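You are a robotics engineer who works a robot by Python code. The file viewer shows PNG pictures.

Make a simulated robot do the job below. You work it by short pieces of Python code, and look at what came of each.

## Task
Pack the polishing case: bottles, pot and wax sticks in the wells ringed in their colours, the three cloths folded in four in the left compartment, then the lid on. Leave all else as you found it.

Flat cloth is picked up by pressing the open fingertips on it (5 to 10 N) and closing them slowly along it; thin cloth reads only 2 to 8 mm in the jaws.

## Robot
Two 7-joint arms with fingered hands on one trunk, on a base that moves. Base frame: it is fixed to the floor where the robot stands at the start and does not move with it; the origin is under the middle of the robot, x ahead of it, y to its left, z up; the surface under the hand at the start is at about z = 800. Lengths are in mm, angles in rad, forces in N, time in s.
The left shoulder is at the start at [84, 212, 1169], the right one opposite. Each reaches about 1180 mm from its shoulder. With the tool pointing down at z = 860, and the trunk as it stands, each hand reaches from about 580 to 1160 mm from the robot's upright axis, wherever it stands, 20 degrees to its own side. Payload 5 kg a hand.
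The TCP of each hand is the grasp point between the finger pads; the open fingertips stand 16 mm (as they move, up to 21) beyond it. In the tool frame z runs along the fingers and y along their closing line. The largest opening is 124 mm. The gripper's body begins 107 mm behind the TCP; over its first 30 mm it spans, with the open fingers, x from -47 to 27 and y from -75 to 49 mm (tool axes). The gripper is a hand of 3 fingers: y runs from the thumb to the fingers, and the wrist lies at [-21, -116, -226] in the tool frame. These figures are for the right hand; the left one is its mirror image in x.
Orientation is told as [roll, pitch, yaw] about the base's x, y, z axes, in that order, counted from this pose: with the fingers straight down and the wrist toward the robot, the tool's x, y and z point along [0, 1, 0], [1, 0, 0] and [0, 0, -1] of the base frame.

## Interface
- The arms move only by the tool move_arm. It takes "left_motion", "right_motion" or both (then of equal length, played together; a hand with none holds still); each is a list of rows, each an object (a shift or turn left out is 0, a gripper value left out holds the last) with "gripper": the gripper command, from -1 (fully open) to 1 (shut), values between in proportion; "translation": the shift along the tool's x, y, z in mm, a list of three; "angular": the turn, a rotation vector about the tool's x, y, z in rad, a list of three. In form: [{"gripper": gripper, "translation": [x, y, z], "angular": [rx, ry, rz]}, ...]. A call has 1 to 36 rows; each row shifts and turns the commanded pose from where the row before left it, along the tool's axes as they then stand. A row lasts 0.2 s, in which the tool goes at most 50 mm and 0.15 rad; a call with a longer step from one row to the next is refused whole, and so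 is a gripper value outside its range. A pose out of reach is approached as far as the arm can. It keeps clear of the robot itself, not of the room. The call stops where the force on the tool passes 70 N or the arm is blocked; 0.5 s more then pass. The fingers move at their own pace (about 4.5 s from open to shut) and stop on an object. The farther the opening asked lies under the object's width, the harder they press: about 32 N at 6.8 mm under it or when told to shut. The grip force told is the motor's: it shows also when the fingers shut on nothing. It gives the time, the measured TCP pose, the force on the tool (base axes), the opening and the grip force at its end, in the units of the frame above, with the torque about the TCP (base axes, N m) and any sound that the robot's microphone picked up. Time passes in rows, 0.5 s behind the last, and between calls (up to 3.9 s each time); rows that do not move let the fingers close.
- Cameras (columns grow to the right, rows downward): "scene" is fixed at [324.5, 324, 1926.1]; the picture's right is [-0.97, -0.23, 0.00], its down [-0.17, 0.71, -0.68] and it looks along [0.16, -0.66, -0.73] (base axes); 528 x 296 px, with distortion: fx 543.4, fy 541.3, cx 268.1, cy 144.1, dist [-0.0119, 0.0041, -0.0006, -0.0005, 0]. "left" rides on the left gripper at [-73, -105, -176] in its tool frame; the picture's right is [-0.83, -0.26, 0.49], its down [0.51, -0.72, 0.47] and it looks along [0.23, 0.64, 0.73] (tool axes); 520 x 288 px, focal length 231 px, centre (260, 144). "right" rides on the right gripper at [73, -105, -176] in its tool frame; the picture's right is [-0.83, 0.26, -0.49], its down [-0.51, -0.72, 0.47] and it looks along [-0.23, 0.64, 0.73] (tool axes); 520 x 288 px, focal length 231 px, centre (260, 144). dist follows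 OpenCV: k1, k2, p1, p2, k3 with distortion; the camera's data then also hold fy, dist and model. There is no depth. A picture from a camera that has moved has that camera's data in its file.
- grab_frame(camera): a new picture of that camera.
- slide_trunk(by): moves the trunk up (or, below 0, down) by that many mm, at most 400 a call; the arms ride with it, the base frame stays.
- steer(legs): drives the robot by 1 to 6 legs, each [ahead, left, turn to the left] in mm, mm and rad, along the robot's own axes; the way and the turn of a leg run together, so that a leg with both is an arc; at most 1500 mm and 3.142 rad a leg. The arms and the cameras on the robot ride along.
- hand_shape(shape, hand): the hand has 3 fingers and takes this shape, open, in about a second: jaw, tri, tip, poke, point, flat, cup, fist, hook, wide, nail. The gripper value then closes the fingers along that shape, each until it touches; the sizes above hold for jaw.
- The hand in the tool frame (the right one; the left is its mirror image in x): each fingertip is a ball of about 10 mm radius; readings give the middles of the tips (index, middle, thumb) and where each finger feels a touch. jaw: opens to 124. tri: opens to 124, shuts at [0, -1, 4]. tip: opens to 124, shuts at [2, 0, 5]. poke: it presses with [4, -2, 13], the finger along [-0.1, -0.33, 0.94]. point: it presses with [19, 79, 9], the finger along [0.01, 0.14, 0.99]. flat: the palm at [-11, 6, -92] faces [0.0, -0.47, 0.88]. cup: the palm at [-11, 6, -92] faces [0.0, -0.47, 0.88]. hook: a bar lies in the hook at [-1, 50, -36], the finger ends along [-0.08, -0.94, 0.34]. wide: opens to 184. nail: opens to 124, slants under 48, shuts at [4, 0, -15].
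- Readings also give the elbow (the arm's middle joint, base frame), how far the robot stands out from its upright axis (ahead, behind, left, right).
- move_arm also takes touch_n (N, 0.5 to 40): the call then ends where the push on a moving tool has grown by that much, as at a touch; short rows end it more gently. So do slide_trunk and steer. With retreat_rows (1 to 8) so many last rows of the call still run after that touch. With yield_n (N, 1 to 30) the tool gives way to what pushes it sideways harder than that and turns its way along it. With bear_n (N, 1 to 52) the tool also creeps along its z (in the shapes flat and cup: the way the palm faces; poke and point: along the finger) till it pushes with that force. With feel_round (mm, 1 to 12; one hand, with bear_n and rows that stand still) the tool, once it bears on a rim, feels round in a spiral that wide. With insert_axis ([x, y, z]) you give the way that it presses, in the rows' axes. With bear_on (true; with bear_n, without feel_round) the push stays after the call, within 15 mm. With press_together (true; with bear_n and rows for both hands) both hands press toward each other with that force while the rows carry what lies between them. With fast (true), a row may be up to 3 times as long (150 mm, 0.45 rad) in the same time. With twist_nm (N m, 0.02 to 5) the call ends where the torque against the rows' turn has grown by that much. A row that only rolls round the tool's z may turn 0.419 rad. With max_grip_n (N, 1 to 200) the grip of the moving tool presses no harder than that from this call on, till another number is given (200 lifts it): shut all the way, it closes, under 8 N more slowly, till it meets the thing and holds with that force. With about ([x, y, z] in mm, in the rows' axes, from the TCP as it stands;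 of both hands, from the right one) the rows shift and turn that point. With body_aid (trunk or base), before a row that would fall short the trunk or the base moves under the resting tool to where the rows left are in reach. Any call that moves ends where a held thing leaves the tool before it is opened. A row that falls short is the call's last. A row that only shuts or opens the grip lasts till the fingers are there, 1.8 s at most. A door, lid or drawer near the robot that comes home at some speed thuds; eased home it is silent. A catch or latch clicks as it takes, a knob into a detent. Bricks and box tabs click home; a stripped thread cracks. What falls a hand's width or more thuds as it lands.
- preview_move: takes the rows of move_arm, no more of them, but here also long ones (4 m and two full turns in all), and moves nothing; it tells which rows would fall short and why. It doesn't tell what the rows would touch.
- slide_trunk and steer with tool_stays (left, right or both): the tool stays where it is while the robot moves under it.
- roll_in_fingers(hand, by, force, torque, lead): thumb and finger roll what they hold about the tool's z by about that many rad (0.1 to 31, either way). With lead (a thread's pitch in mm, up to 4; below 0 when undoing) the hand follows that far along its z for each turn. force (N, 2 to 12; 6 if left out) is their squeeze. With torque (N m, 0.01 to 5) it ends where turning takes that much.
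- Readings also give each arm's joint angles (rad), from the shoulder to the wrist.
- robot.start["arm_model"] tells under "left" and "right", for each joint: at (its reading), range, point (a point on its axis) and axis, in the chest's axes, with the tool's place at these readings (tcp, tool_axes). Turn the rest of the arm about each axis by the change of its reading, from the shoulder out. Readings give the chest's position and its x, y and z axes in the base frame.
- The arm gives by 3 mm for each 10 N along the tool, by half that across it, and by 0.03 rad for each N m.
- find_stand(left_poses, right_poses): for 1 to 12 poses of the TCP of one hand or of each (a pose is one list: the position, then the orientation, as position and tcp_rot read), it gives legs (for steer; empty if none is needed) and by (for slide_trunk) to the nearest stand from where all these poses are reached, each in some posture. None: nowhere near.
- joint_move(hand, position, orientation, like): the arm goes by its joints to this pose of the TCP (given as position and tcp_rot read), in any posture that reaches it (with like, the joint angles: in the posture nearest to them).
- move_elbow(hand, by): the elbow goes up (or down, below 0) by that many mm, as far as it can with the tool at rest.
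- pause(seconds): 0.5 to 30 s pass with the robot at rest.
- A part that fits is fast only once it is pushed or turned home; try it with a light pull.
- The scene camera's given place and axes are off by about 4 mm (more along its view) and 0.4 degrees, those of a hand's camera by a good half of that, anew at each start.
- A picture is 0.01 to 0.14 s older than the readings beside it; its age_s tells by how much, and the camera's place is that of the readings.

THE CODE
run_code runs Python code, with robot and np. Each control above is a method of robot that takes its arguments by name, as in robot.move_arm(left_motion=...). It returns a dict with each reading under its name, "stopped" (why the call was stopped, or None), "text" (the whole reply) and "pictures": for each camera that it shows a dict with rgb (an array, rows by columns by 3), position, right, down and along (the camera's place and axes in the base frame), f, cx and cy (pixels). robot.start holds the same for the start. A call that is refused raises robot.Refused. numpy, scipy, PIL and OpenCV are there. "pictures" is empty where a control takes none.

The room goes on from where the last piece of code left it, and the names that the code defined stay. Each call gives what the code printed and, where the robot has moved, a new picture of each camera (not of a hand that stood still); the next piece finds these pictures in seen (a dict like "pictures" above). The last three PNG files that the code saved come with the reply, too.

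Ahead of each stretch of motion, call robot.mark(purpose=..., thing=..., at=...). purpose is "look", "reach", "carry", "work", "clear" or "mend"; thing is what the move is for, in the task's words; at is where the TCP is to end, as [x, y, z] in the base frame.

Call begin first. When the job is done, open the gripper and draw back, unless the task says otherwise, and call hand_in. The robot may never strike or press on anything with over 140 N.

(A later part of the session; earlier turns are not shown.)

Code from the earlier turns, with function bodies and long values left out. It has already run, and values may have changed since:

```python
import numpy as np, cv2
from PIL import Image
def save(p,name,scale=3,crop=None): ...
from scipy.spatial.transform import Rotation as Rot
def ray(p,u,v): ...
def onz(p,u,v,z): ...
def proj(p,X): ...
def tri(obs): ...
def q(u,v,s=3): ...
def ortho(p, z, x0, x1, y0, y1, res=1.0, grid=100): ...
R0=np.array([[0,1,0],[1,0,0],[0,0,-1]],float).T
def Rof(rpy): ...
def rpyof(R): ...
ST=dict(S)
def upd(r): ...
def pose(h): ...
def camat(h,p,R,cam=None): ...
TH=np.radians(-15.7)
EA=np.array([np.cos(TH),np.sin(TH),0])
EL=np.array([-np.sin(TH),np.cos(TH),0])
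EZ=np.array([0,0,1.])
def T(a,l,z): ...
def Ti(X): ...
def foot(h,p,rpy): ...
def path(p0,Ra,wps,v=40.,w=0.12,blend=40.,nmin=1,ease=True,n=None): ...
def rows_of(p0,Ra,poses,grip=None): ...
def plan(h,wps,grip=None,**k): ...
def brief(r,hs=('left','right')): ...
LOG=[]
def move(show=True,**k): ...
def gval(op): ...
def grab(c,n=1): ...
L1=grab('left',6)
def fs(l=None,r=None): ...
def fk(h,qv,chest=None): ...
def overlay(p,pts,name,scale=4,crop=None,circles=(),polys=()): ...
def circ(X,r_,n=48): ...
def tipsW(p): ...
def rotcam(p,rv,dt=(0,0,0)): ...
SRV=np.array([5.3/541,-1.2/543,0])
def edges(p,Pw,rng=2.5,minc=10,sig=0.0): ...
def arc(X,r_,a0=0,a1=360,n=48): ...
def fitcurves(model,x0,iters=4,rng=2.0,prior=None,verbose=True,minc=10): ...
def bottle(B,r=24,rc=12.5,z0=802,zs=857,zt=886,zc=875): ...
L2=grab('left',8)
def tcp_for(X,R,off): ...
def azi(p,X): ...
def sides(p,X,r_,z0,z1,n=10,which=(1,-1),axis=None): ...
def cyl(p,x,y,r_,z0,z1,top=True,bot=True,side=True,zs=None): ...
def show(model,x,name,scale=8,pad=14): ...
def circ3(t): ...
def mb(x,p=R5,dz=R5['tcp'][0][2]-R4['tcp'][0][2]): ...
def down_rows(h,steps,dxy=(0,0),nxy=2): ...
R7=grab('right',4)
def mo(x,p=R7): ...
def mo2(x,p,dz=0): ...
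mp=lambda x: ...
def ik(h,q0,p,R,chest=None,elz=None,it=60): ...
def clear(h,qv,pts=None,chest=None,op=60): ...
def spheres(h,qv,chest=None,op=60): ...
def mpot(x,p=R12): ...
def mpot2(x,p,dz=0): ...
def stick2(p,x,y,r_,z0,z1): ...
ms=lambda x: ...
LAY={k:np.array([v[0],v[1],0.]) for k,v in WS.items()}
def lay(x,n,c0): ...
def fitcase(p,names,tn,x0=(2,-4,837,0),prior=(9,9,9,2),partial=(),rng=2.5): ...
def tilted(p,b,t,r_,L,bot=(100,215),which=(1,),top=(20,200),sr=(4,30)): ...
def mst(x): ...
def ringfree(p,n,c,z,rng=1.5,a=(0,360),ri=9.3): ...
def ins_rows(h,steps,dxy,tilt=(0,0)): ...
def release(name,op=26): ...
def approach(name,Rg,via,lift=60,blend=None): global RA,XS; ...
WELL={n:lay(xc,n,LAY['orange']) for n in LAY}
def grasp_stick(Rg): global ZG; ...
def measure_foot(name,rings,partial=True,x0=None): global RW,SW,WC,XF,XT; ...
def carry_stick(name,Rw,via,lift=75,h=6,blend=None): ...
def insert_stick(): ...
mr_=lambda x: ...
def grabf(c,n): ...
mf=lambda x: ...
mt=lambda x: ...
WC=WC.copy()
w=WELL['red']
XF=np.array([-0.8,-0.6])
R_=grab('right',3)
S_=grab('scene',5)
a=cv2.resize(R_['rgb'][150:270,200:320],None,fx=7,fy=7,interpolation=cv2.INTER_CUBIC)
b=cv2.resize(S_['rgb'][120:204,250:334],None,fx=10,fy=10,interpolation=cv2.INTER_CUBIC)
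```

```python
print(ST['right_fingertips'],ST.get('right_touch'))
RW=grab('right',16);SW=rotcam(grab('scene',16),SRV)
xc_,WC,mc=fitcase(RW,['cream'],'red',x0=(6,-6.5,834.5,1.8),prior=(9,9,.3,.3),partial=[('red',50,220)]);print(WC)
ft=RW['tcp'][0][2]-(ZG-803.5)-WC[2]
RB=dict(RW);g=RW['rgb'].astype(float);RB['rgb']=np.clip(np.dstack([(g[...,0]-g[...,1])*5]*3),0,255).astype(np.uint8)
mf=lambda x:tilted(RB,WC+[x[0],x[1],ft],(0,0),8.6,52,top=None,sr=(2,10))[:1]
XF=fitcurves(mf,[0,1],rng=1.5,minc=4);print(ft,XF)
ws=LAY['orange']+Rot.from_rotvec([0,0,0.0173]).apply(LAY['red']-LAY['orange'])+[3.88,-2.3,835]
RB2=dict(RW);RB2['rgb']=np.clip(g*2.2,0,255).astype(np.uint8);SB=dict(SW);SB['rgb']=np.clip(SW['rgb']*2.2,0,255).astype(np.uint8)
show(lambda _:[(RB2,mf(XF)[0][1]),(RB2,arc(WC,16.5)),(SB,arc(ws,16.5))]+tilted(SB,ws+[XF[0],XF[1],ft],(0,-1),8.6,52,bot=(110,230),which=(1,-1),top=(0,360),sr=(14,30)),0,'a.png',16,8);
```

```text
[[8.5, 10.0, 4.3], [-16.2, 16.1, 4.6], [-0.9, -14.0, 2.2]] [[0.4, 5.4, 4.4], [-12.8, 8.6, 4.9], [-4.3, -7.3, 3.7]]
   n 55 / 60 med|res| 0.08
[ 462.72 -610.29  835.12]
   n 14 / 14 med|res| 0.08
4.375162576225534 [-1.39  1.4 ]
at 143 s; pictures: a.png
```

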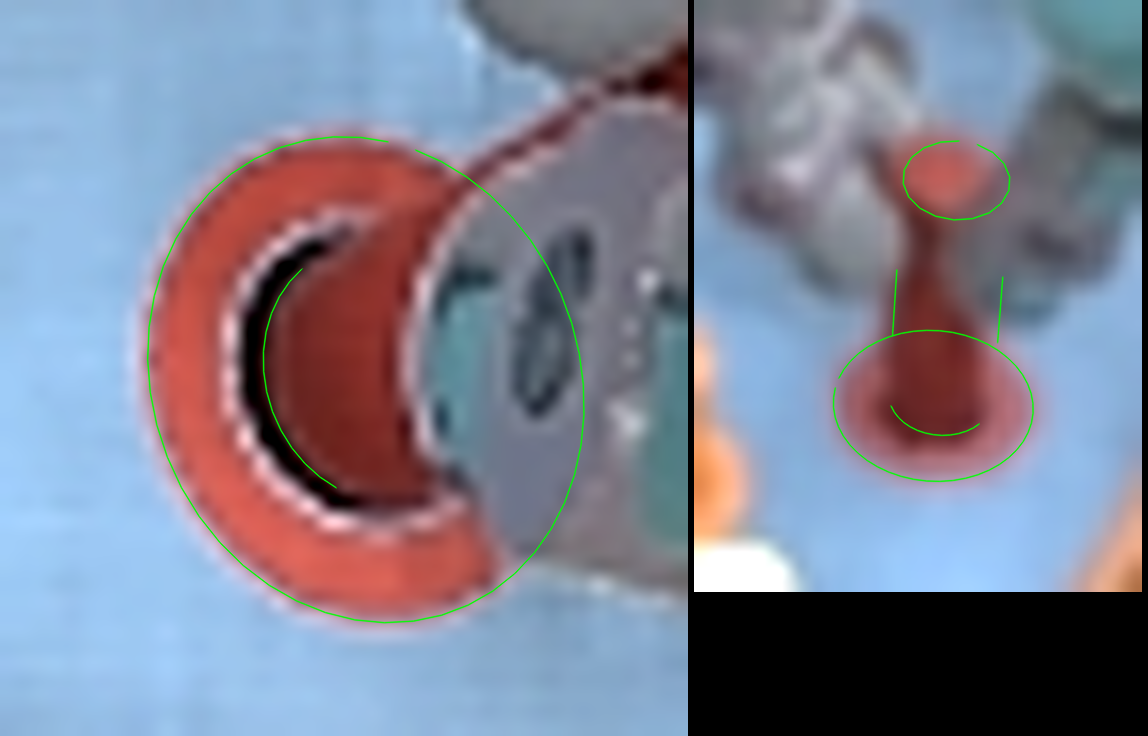

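```python
r=move(right_motion=ins_rows('right',[1,1.2,1.2,1.4,1.6,1.6],(0.8,-0.8),(0,0)))
if abs(r['right_ft_force'][2])<2.5:
    d=ST['right_position'][2]-ZG-11
    r=move(right_motion=ins_rows('right',np.array([2,2.5,2.5,2.5,2.5,2,1.5,1.2,1])*d/17.7,(0,0),(0,0)))
print('rise',ST['right_position'][2]-ZG)
R_=grab('right',3);S_=grab('scene',5)
a=cv2.resize(R_['rgb'][150:270,200:320],None,fx=7,fy=7,interpolation=cv2.INTER_CUBIC);b=cv2.resize(S_['rgb'][120:204,250:334],None,fx=10,fy=10,interpolation=cv2.INTER_CUBIC)
Image.fromarray(np.hstack([a,b])).save('a.png')
```

```text
t 144.6 stopped: None
  right [464.0, -604.0, 879.0] T [ 610.13 -455.91  879.  ] [0.0, 0.004, -0.274] F [-0.5, 1.2, 0.6] M [-0.03, 0.02, -0.02] open 8.2 grip 5.9 elbow [3.0, -691.0, 1366.1]
t 146.9 stopped: None
  right [464.3, -603.7, 862.4] T [ 610.34 -455.54  862.4 ] [0.0, 0.002, -0.274] F [-1.4, 2.5, 3.2] M [-0.04, -0.06, 0.0] open 7.6 grip 8.0 elbow [14.1, -690.9, 1362.0]
rise 11.799999999999955
at 147 s; pictures: scene, right, a.png
```

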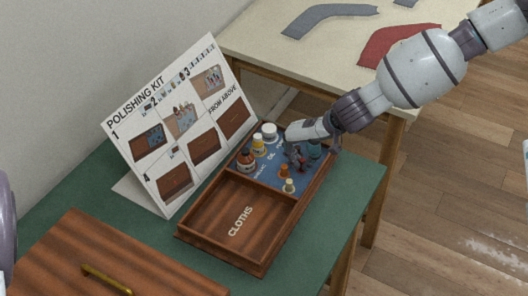

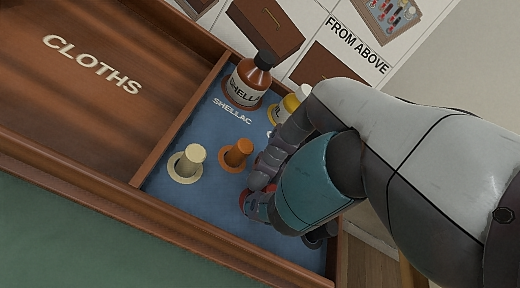

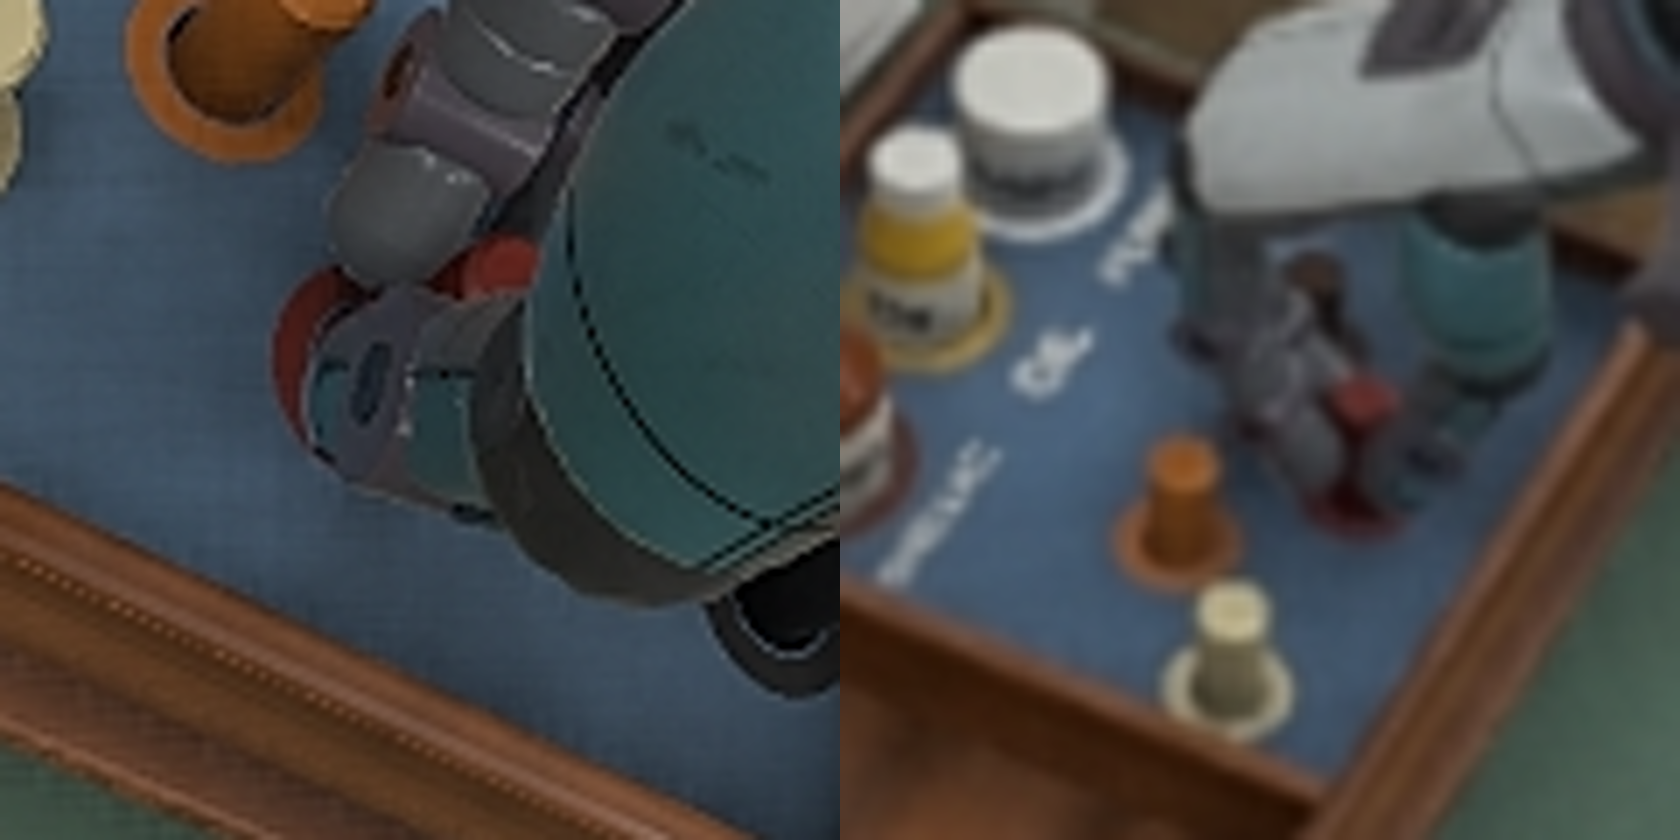

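```python
release('red',22)
p,R=pose('right')
move(right_motion=plan('right',[(p+[0,0,70],R),(T(560,-330,985),R)],v=36,blend=35,grip=None))
R22=grab('right',6);S22=rotcam(grab('scene',12),SRV)
def wsc_(n): return LAY['orange']+Rot.from_rotvec([0,0,0.0173]).apply(LAY[n]-LAY['orange'])+[3.88,-2.3,835]
overlay(S22,[],'a.png',12,(230,115,335,205),polys=[circ(wsc_(n)+[0,0,31],8.6) for n in('cream','orange','red','brown','black')]);
```

```text
t 151.2 stopped: None
  right [450.3, -469.6, 983.7] T [ 560.57 -330.23  983.7 ] [-0.003, 0.001, -0.274] F [-0.2, 0.3, 0.1] M [-0.04, -0.02, 0.0] open 23.3 grip 0.1 elbow [-4.9, -691.0, 1375.9]
at 151 s; pictures: scene, right, a.png
```

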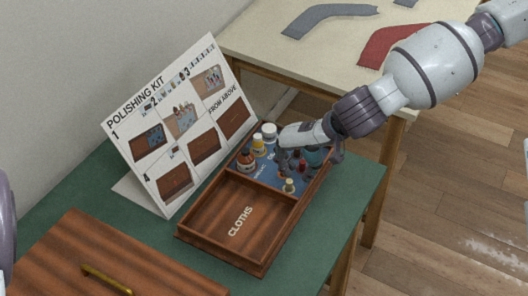

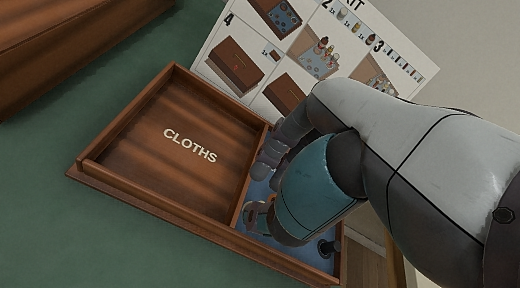

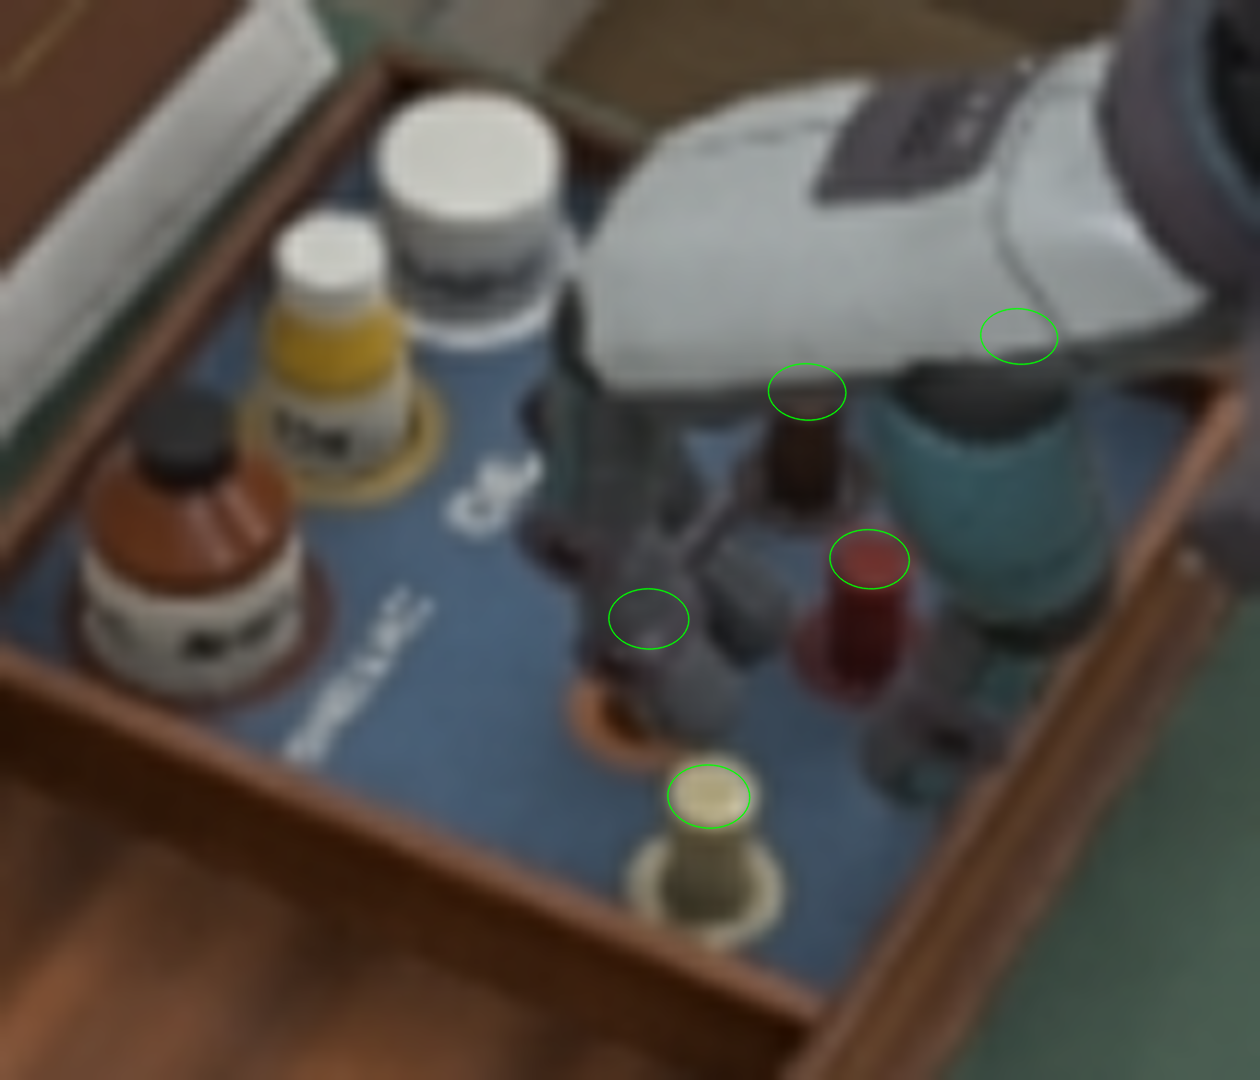

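```python
for uv in[(430,860),(480,770),(535,680)]: print('wall foot',Ti(onz(L1,*q(*uv),0)))
def q5(u,v): return (200+(u+.5)/5-.5,(v+.5)/5-.5)
for uv in[(225,50),(290,135)]:
    o,d=ray(L2,*q5(*uv));t=(1195-o@EA)/(d@EA);print('corner line',Ti(o+t*d))
print('table FL corner',Ti(onz(L2,*q5(374,19),803)),'left edge',Ti(onz(L2,*q5(100,497),803)))
for n,uv in dict(wNR=(612,1142),wFR=(836,770),wFL=(472,599),wNL=(283,917),gNR=(236,891),gFR=(434,594),gFL=(184,454)).items(): print(n,Ti(onz(L2,*q5(*uv),806)))
for n,uv in dict(wNR=(455,636),wFL=(632,83),wNL=(119,105),gNR=(55,30),gFR=(594,58)).items(): print('R7',n,Ti(onz(R7,*q(*uv),806)))
def orthoT(p,z,a0,a1,l0,l1,res=1.0,grid=50):
    A,L=np.meshgrid(np.arange(a1,a0,-res),np.arange(l1,l0,-res),indexing='ij')
    P=(A[...,None]*EA+L[...,None]*EL+z*EZ).reshape(-1,3)
    uv=proj(p,P).reshape(*A.shape,2).astype(np.float32);uv[((P-p['position'])@p['along']).reshape(A.shape)<1]=-10
    im=np.ascontiguousarray(cv2.remap(p['rgb'],uv[...,0],uv[...,1],cv2.INTER_CUBIC))
    if grid:
        ov=im.copy()
        for x in np.arange(np.ceil(a0/grid)*grid,a1,grid): r=int(round((a1-x)/res));cv2.line(ov,(0,r),(im.shape[1],r),(255,255,0),1)
        for y in np.arange(np.ceil(l0/grid)*grid,l1,grid): c=int(round((l1-y)/res));cv2.line(ov,(c,0),(c,im.shape[0]),(255,255,0),1)
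        im=cv2.addWeighted(im,0.8,ov,0.2,0)
        for x in np.arange(np.ceil(a0/grid)*grid,a1,grid): cv2.putText(im,str(int(x)),(2,int(round((a1-x)/res))-2),0,0.42,(255,255,0),1)
        for y in np.arange(np.ceil(l0/grid)*grid,l1,grid): cv2.putText(im,str(int(y)),(int(round((l1-y)/res))+2,12),0,0.42,(255,255,0),1)
    return im
Image.fromarray(orthoT(L2,806,380,1200,150,1050,0.8)).save('a.png')
Image.fromarray(orthoT(R22,848,500,850,-620,-80,0.5)).save('b.png')
save(L1,'c.png',4,(60,170,260,288))
```

```text
wall foot [-711.2  1228.88    0.  ]
wall foot [-468.8  1236.93    0.  ]
wall foot [-215.82 1232.57    0.  ]
corner line [1195.   1266.77  656.82]
corner line [1195.   1238.97  528.66]
table FL corner [1159.03  975.35  803.  ] left edge [671.12 967.62 803.  ]
wNR [458.83 344.63 806.  ]
wFR [730.86 340.57 806.  ]
wFL [729.89 612.53 806.  ]
wNL [458.47 614.52 806.  ]
gNR [454.61 658.19 806.  ]
gFR [721.06 641.06 806.  ]
gFL [736.36 909.51 806.  ]
R7 wNR [459.42 346.34 806.  ]
R7 wFL [743.17 622.79 806.  ]
R7 wNL [459.54 621.98 806.  ]
R7 gNR [454.07 666.29 806.  ]
R7 gFR [726.73 646.99 806.  ]
at 151 s; pictures: a.png, b.png, c.png
```

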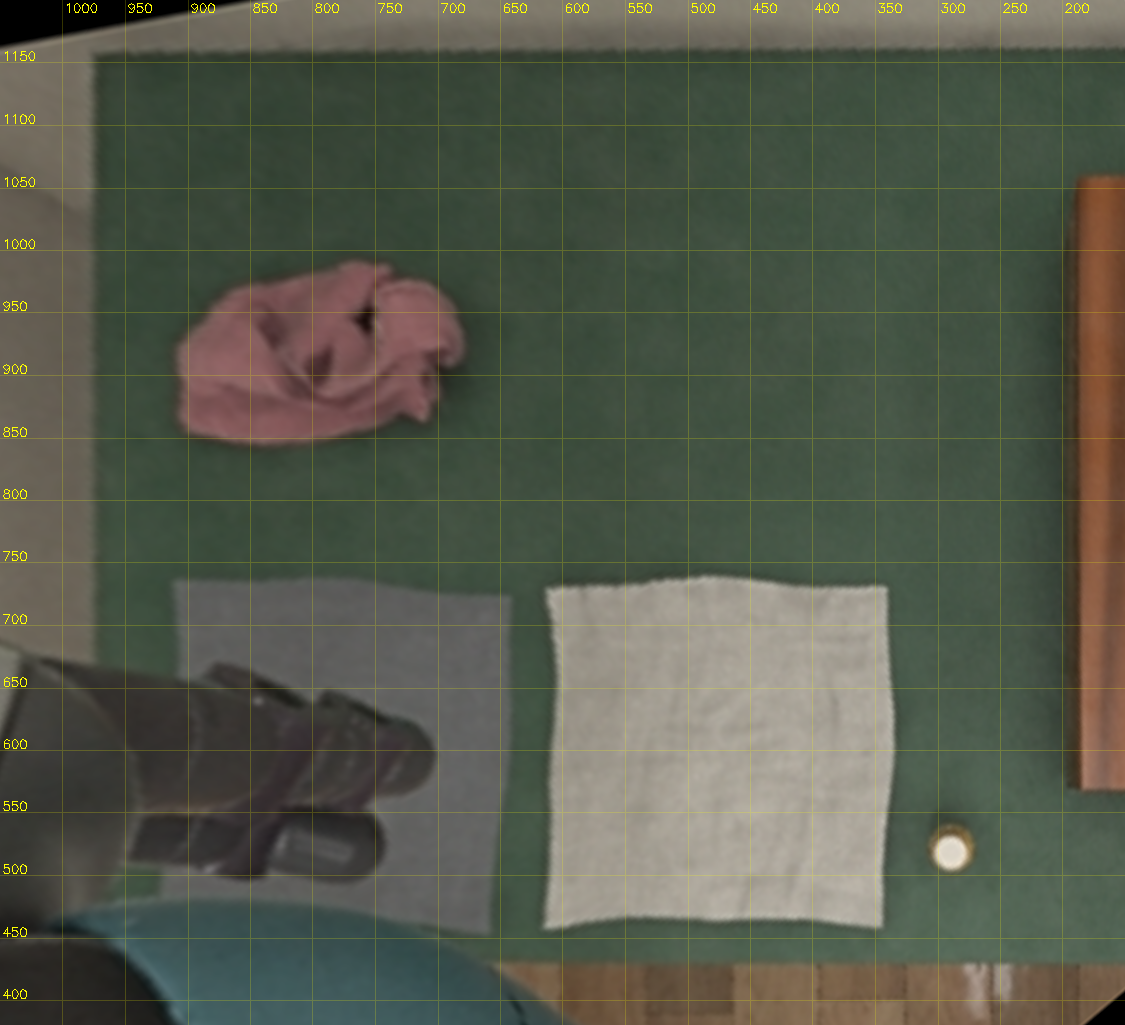

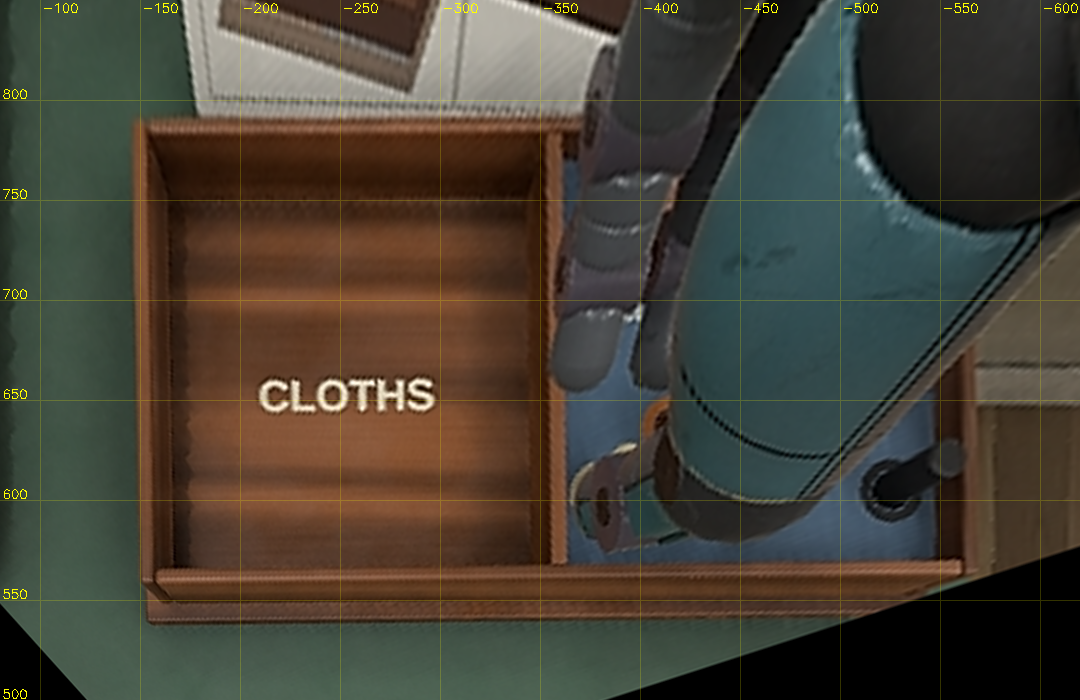

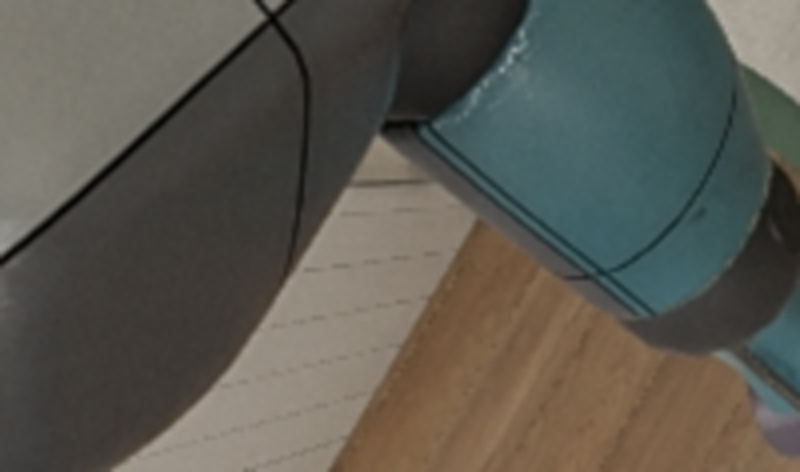

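```python
def leg_to(a,l,hd):
    x,y,h=ST['robot x, y, heading'];d=T(a,l,0)[:2]-[x,y];th=hd-h
    m=h+th/2;k=np.sinc(th/2/np.pi)
    return [float((d[0]*np.cos(m)+d[1]*np.sin(m))/k),float((-d[0]*np.sin(m)+d[1]*np.cos(m))/k),float(th)]
lg=leg_to(20,400,TH);print(lg)
robot.mark(purpose='reach',thing='white cloth',at=[float(x) for x in T(597,470,820)])
r=upd(robot.steer(legs=[lg]));brief(r);print(r['robot x, y, heading'],Ti([*r['robot x, y, heading'][:2],0]),r['stands out'])
L3=grab('left',8);R23=grab('right',4)
save(L3,'a.png');Image.fromarray(orthoT(L3,806,380,1200,150,1050,0.8)).save('b.png');save(R23,'c.png')
```

```text
[70.53202031450738, 395.99360724250204, -0.27801669256310974]
t 155.4 stopped: None
  left [773.7, 398.9, 1390.3] T [ 636.89  593.38 1390.3 ] [-0.002, 0.298, 0.473] F [0.3, 0.4, -0.4] M [-0.09, 0.03, -0.03] open 123.7 grip 0.0 elbow [606.0, 790.7, 1469.1]
  right [427.0, -199.2, 983.6] T [464.97 -76.22 983.6 ] [-0.002, 0.004, -0.549] F [-0.4, 0.4, 0.1] M [-0.08, -0.04, -0.03] open 23.3 grip 0.1 elbow [-71.1, -287.0, 1375.9]
[120.7, 377.8, -0.278] [ 13.96 396.37   0.  ] [690.0, 260.0, 620.0, 770.0]
at 155 s; pictures: scene, right, left, a.png, b.png, c.png
```

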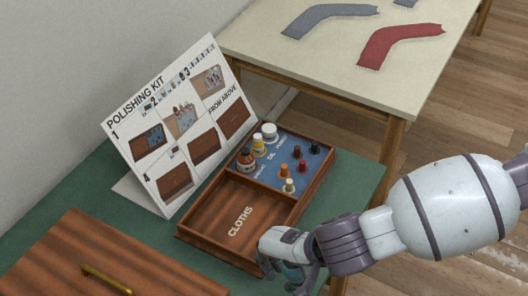

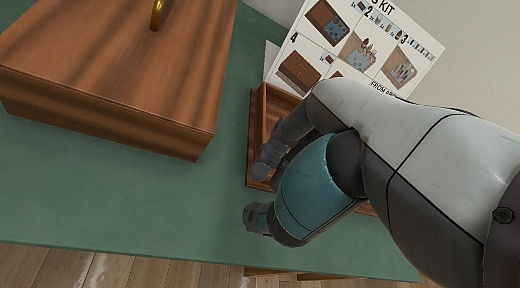

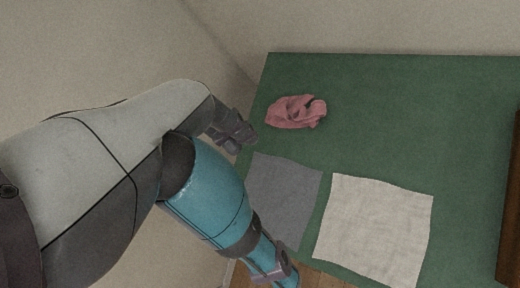

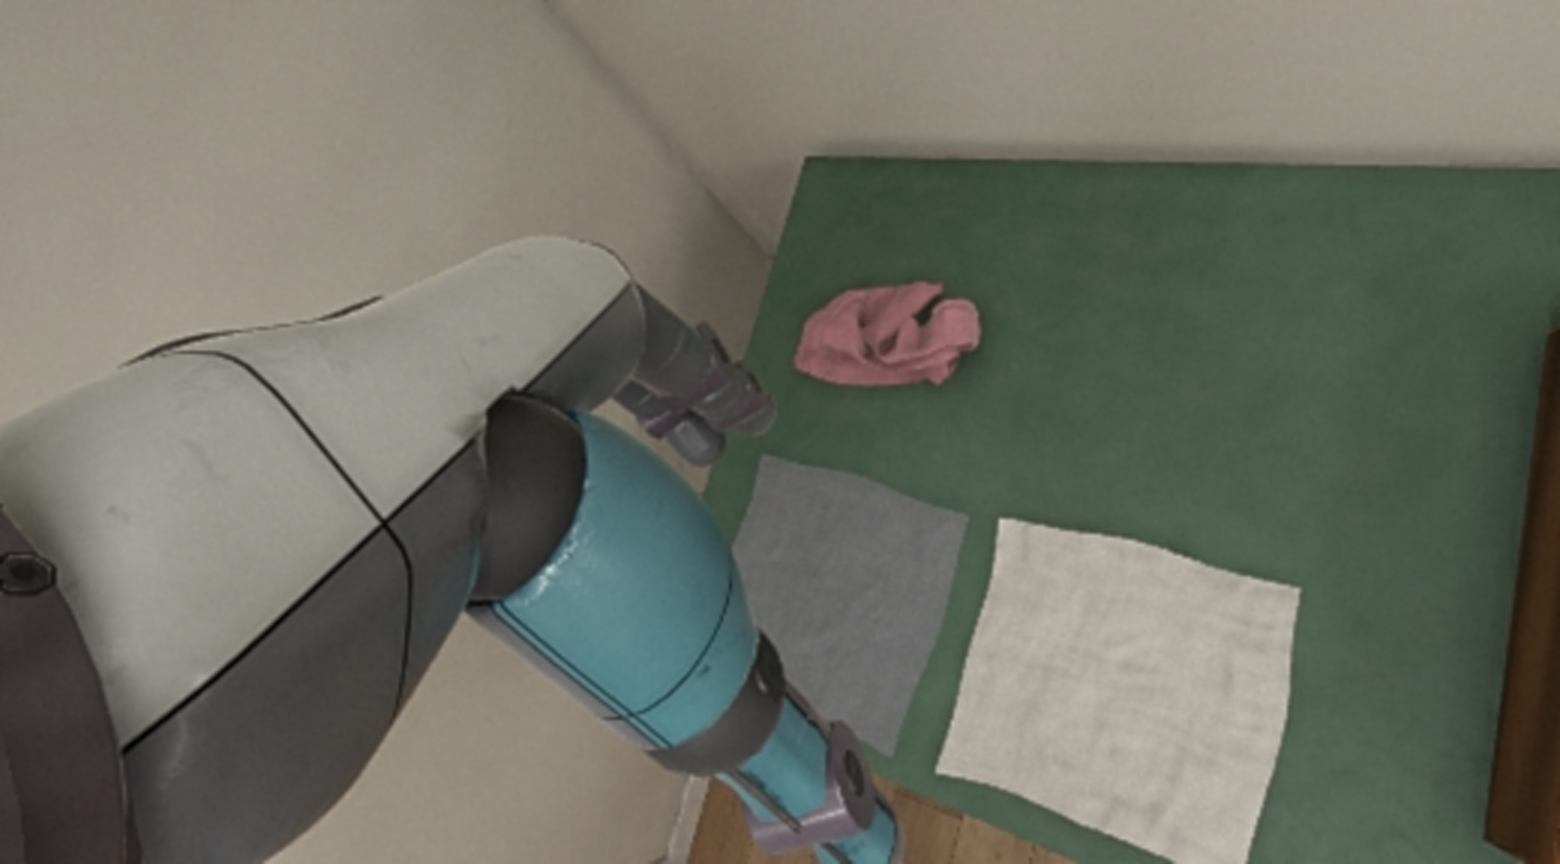

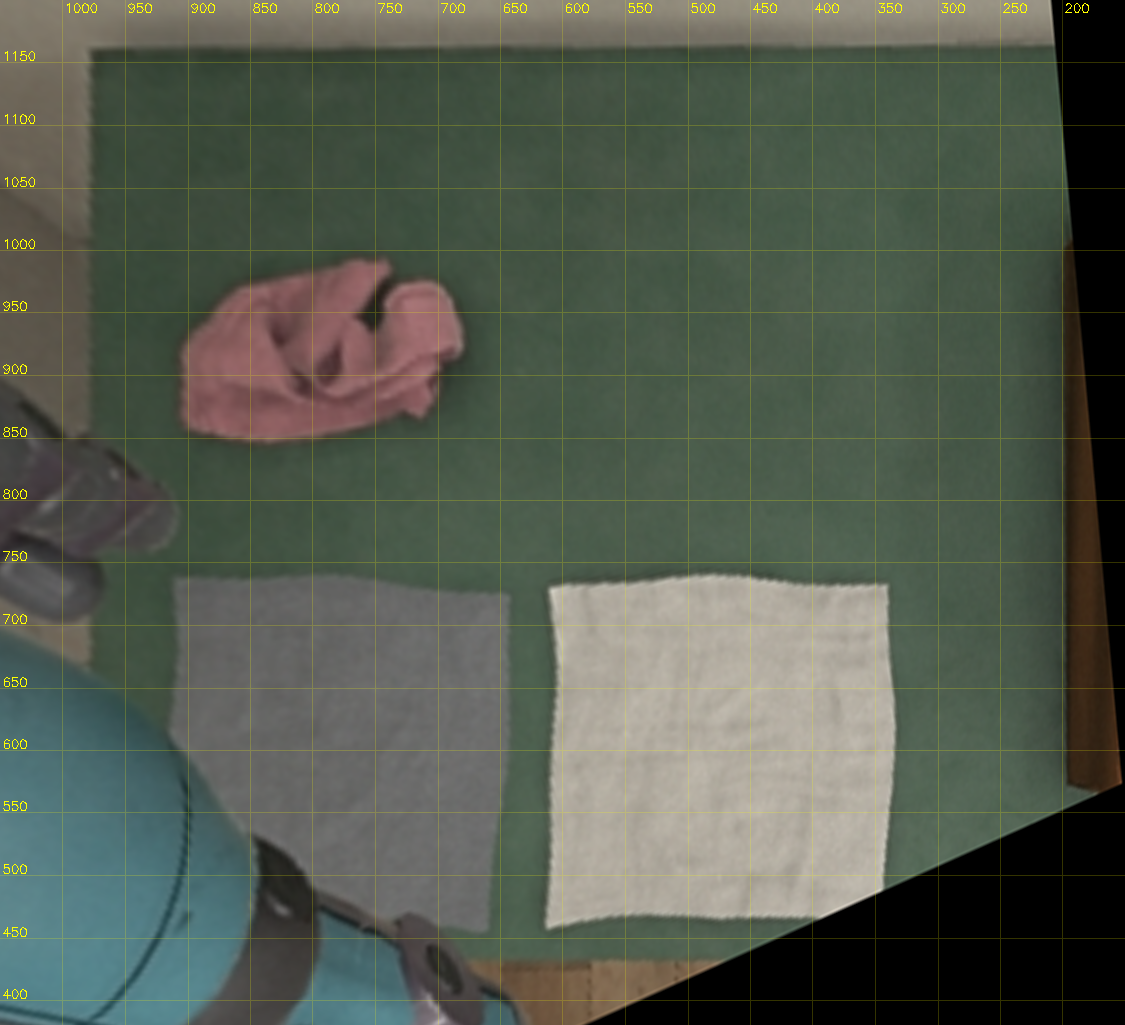

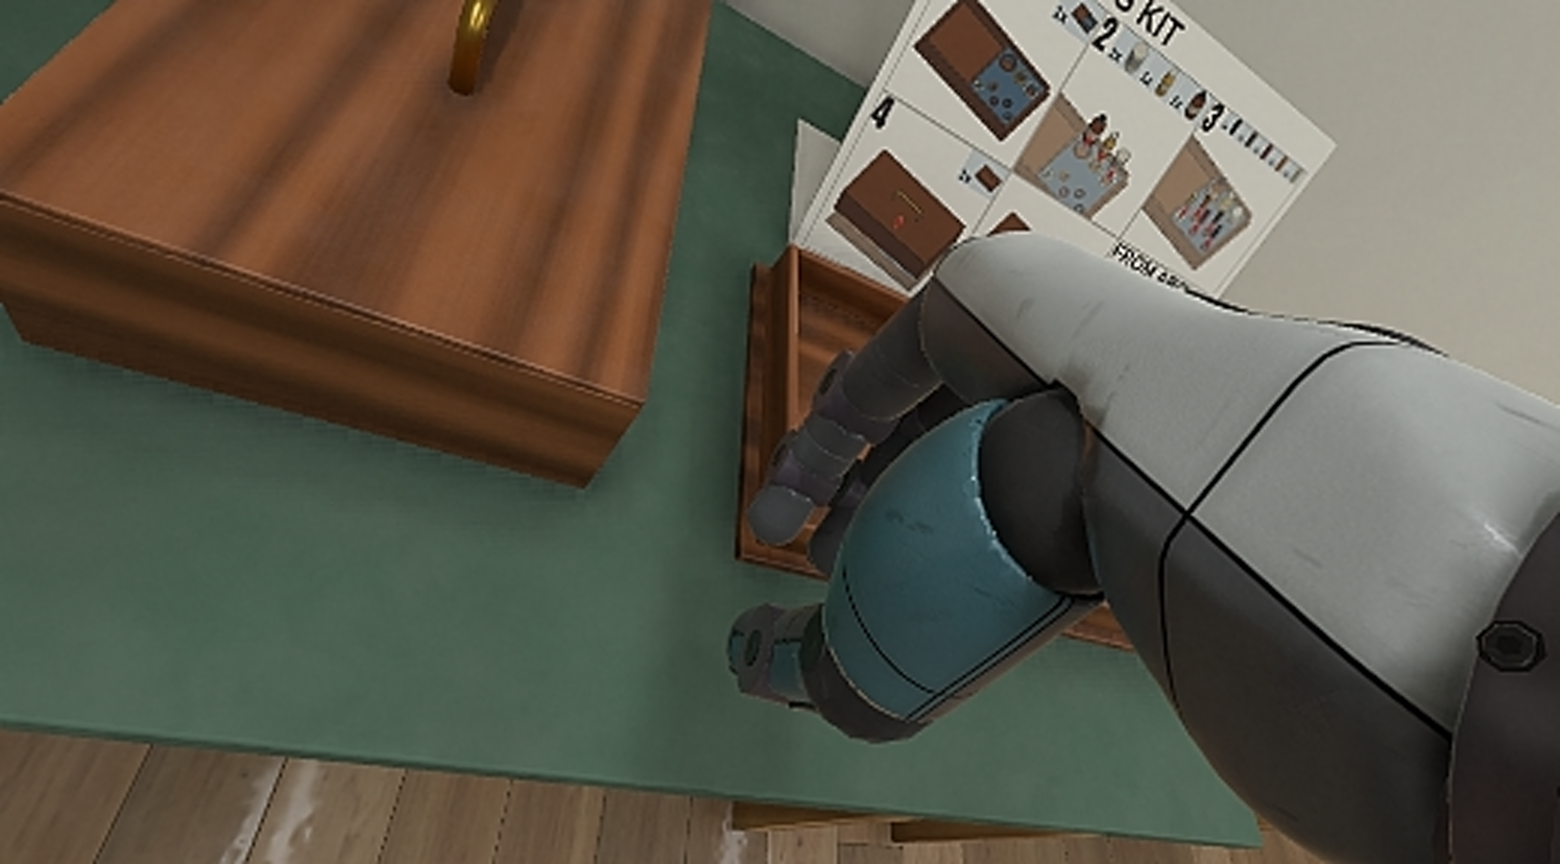

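```python
def RT(yaw=0.,pitch=0.,roll=0.):
    """orientation relative to the bench: yaw, then pitch about the hand's own left axis (+: fingers point back), roll about its forward axis"""
    return Rot.from_euler('ZYX',[TH+yaw,pitch,roll]).as_matrix()@R0
def plan2(wl,wr,gl=None,gr=None,**k):
    n=k.pop('n',None) or max(len(path(*pose('left'),wl,**k)),len(path(*pose('right'),wr,**k)))
    return plan('left',wl,gl,n=n,**k),plan('right',wr,gr,n=n,**k)
def move2(wl,wr,gl=None,gr=None,opts={},check=True,**k):
    a,b=plan2(wl,wr,gl,gr,**k)
    if check:
        pv=robot.preview_move(left_motion=a,right_motion=b)['text']
        if 'every row' not in pv: print(pv);return None
    return move(left_motion=a,right_motion=b,**opts)
RL=RT(-0.1,-0.015);RR=RT(0.1,-0.015)
robot.mark(purpose='reach',thing='white cloth',at=[float(x) for x in T(598,470,820)])
r=move2([(T(598,580,920),RL),(T(598,580,838),RL)],[(T(520,300,960),RR),(T(598,362,900),RR),(T(598,362,838),RR)],gval(60),gval(60),v=42,blend=45,opts=dict(max_grip_n=200))
L4=grab('left',4);R24=grab('right',4);print(ST['left_fingertips'],ST['right_fingertips'])
def both(Lp,Rp_,name='a.png',s=2):
    Image.fromarray(np.vstack([cv2.resize(p['rgb'],None,fx=s,fy=s,interpolation=cv2.INTER_CUBIC) for p in(Lp,Rp_)])).save(name)
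Image.fromarray(np.hstack([orthoT(L4,806,420,780,300,660,0.6),orthoT(R24,806,420,780,300,660,0.6)])).save('b.png')
```

```text
t 159.1 stopped: None
  left [732.1, 397.2, 838.2] T [597.3  580.49 838.2 ] [-0.002, -0.014, -0.37] F [0.1, 0.6, -0.1] M [-0.09, 0.0, -0.03] open 58.2 grip 0.1 elbow [561.0, 851.9, 1258.9]
  right [674.3, 187.8, 838.1] T [598.32 363.26 838.1 ] [0.0, -0.016, -0.178] F [-0.1, 0.2, 0.0] M [-0.05, -0.02, -0.02] open 56.5 grip 0.0 elbow [340.9, -178.0, 1195.1]
[[-8.3, 39.7, 4.9], [14.8, 39.9, 5.1], [0.1, -41.2, 2.6]] [[9.2, 38.4, 4.5], [-15.0, 40.1, 5.0], [0.0, -40.9, 3.8]]
at 159 s; pictures: scene, right, left, b.png
```

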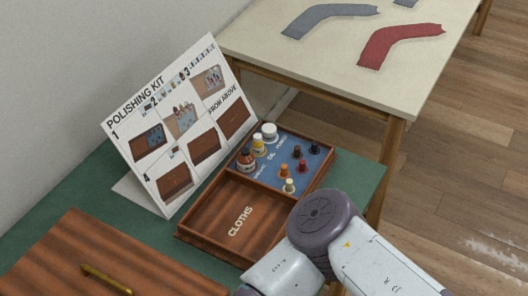

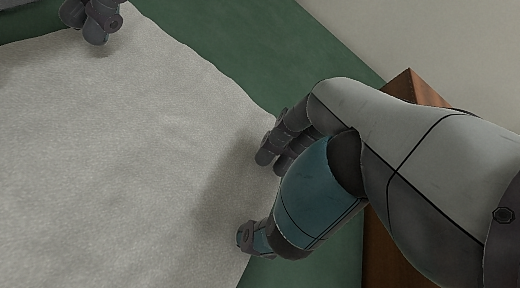

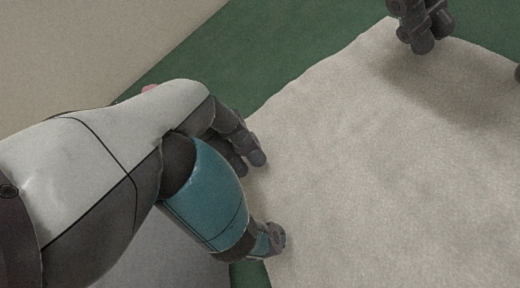

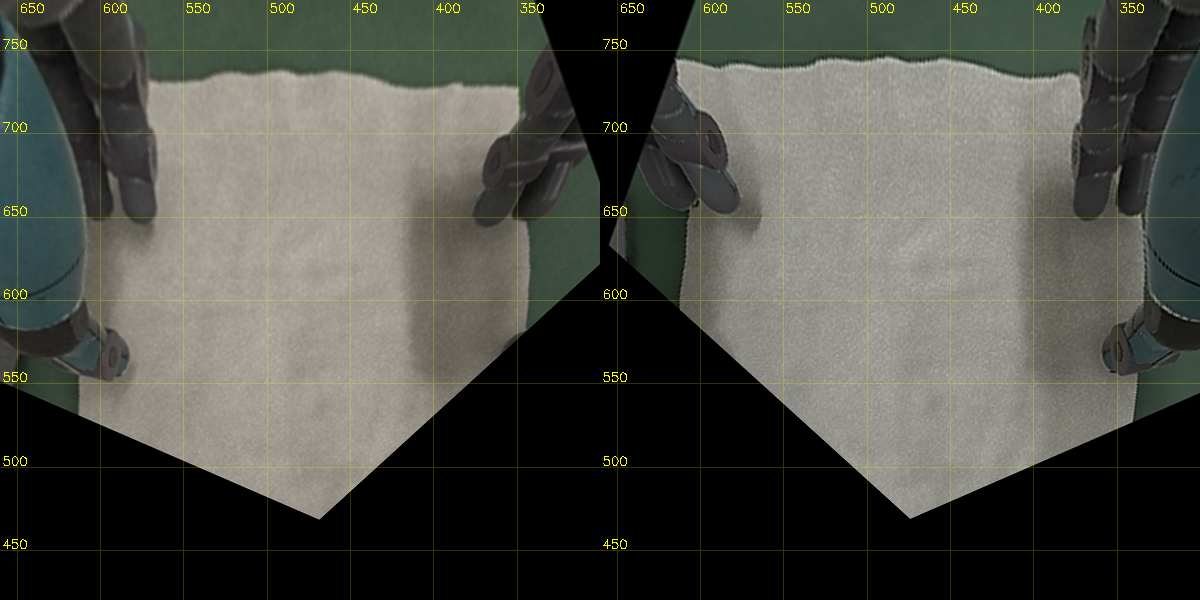

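```python
robot.mark(purpose='work',thing='white cloth',at=[float(x) for x in T(598,470,820)])
rows=[dict(translation=[0,0,4]),dict(translation=[0,0,3])]+[dict()]*5
r=move(left_motion=rows,right_motion=rows,bear_n=7)
print(r['text'])
```

```text
t 161.0 stopped: None
  left [732.1, 396.4, 815.0] T [597.52 579.72 815.  ] [0.0, -0.011, -0.368] F [0.3, 1.4, 9.5] M [0.03, 0.25, -0.03] open 59.0 grip 0.2 elbow [561.1, 845.0, 1245.0]
  right [674.0, 188.1, 820.6] T [597.95 363.47 820.6 ] [0.0, -0.011, -0.176] F [0.8, -0.3, 8.1] M [-0.07, 0.27, 0.02] open 59.4 grip 0.0 elbow [340.0, -173.1, 1185.0]
clock: 161.0
left_position: [732.1, 396.4, 815.0]
left_tcp_rot: [0.0, -0.011, -0.368]
left_ft_force: [0.3, 1.4, 9.5]
left_mean force: [0.16, 0.83, 2.81]
left_moment: [0.03, 0.25, -0.03]
left_opening: 59.0
left_finger_force: 0.2
left_shape: jaw
left_fingertips: [[-8.3, 39.7, 4.9], [15.1, 38.9, 5.1], [0.6, -40.6, 2.1]]
left_touch: [-, -, [-3.9, -46.1, 15.4]]
left_joint angles: [1.292, 0.915, -1.866, 1.958, 0.332, -0.941, 1.499]
left_elbow: [561.1, 845.0, 1245.0]
right_position: [674.0, 188.1, 820.6]
right_tcp_rot: [0.0, -0.011, -0.176]
right_ft_force: [0.8, -0.3, 8.1]
right_mean force: [0.24, 0.2, 4.41]
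right_moment: [-0.07, 0.27, 0.02]
right_opening: 59.4
right_finger_force: 0.0
right_shape: jaw
right_fingertips: [[9.2, 38.4, 4.5], [-15.9, 39.5, 4.8], [-2.0, -40.2, 3.9]]
right_touch: [-, -, [4.3, -45.7, 16.2]]
right_joint angles: [1.208, 0.642, -1.745, 1.911, 0.344, -1.173, 1.522]
right_elbow: [340.0, -173.1, 1185.0]
left joints allow a turn about the tool's z of: [0.873, -1.92]
right joints allow a turn about the tool's z of: [1.745, -1.047]
trunk travel left (down, up): [-562.0, 1.0]
robot x, y, heading: [120.9, 378.0, -0.278]
stands out: [670.0, 260.0, 660.0, 550.0]
chest position: [106.0, 381.6, 1380.8]
chest axes: [[0.9552, -0.271, -0.1191], [0.273, 0.962, 0.0001], [0.1146, -0.0326, 0.9929]]
at 161 s; pictures: scene, right, left
```

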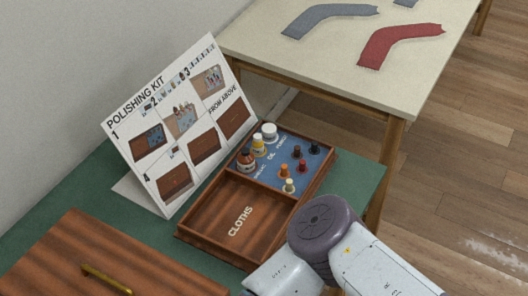

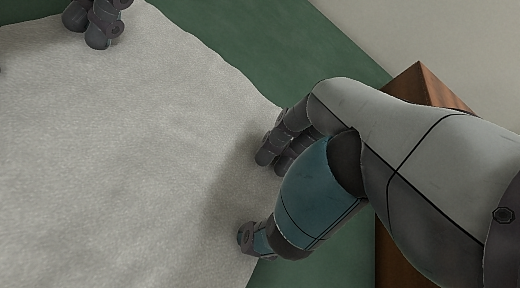

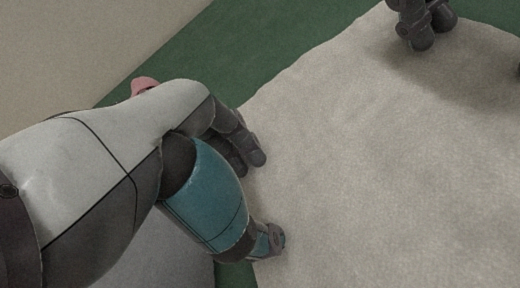

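```python
rows=[dict(angular=[0.02,0,0]),dict(angular=[0.02,0,0])]+[dict()]*3
r=move(left_motion=rows,right_motion=rows,bear_n=7)
def touch(r=None):
    r=r or LOG[-1]
    for ln in r['text'].split('\n'):
        if '_touch' in ln or '_fingertips' in ln: print('  ',ln)
touch()
```

```text
t 162.2 stopped: None
  left [732.9, 396.6, 815.8] T [598.24 580.13 815.8 ] [-0.007, 0.014, -0.368] F [-0.1, 0.8, 5.8] M [-0.18, -0.31, 0.02] open 59.6 grip 0.1 elbow [563.0, 844.1, 1248.0]
  right [674.8, 187.5, 821.0] T [598.89 363.11 821.  ] [-0.003, 0.012, -0.173] F [-0.6, 1.3, 6.1] M [-0.07, -0.21, 0.02] open 59.8 grip 0.0 elbow [342.1, -172.9, 1187.0]
   left_fingertips: [[-9.8, 39.5, 5.1], [15.1, 38.9, 5.1], [0.1, -40.5, 4.5]]
   right_fingertips: [[9.2, 38.4, 4.5], [-15.3, 39.2, 5.0], [0.2, -40.5, 2.6]]
at 162 s; pictures: scene
```

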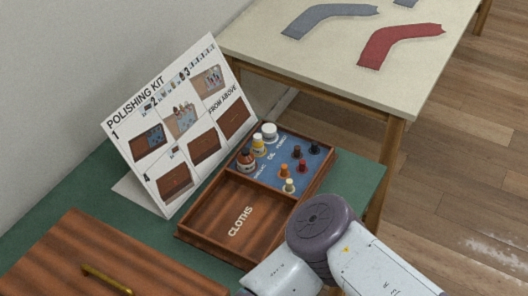

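```python
rows=[dict(angular=[-0.018,0,0])]+[dict()]*3
r=move(left_motion=rows,right_motion=rows,bear_n=9);touch()
```

```text
t 163.6 stopped: None
  left [732.9, 396.1, 814.7] T [598.37 579.65 814.7 ] [0.0, -0.004, -0.368] F [-0.5, -0.4, 8.7] M [-0.09, -0.28, -0.04] open 60.3 grip 0.0 elbow [562.1, 844.2, 1245.0]
  right [674.8, 187.6, 820.5] T [598.86 363.2  820.5 ] [-0.002, -0.007, -0.173] F [-0.9, -0.1, 10.7] M [-0.17, -0.31, -0.04] open 59.6 grip 0.1 elbow [340.0, -173.0, 1185.0]
   left_fingertips: [[-9.8, 39.5, 5.1], [16.3, 39.9, 5.2], [0.4, -40.0, 2.8]]
   right_fingertips: [[7.5, 38.7, 5.0], [-15.3, 39.2, 5.0], [0.2, -40.5, 2.6]]
at 164 s; pictures: scene
```

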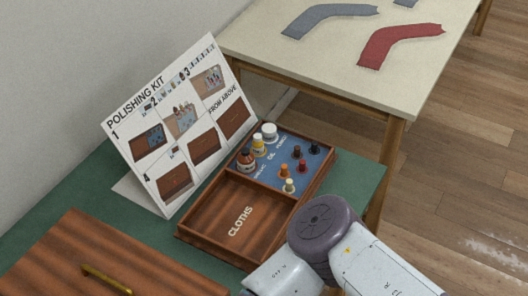

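```python
def close_rows(op0,step=4.5):
    return [dict(gripper=gval(o)) for o in np.arange(op0-step,11,-step)]+[dict(gripper=1.0)]*3
rows=close_rows(60);rows[0]=dict(rows[0],angular=[-0.005,0,0])
r=move(left_motion=rows,right_motion=rows,bear_n=8);touch()
L5=grab('left',4);R25=grab('right',4);both(L5,R25,s=3)
```

```text
t 170.9 stopped: None
  left [733.0, 397.2, 815.9] T [598.17 580.73 815.9 ] [-0.002, -0.005, -0.368] F [0.6, 1.4, 6.5] M [-0.11, -0.06, 0.01] open 0.0 grip 32.1 elbow [560.1, 847.1, 1243.2]
  right [675.5, 187.0, 820.7] T [599.7  362.81 820.7 ] [-0.002, -0.002, -0.173] F [-1.9, -0.7, 8.2] M [-0.01, -0.04, -0.02] open 0.0 grip 32.1 elbow [338.9, -172.9, 1183.0]
   left_fingertips: [[-11.4, 9.0, 6.0], [14.7, 3.1, 2.9], [-3.0, -9.3, 4.0]]
   right_fingertips: [[9.3, 8.1, 5.9], [-15.3, 5.0, 3.6], [1.3, -10.8, 3.3]]
   right_touch: [[14.3, 9.8, 16.1], -, -]
at 171 s; pictures: scene, right, left, a.png
```

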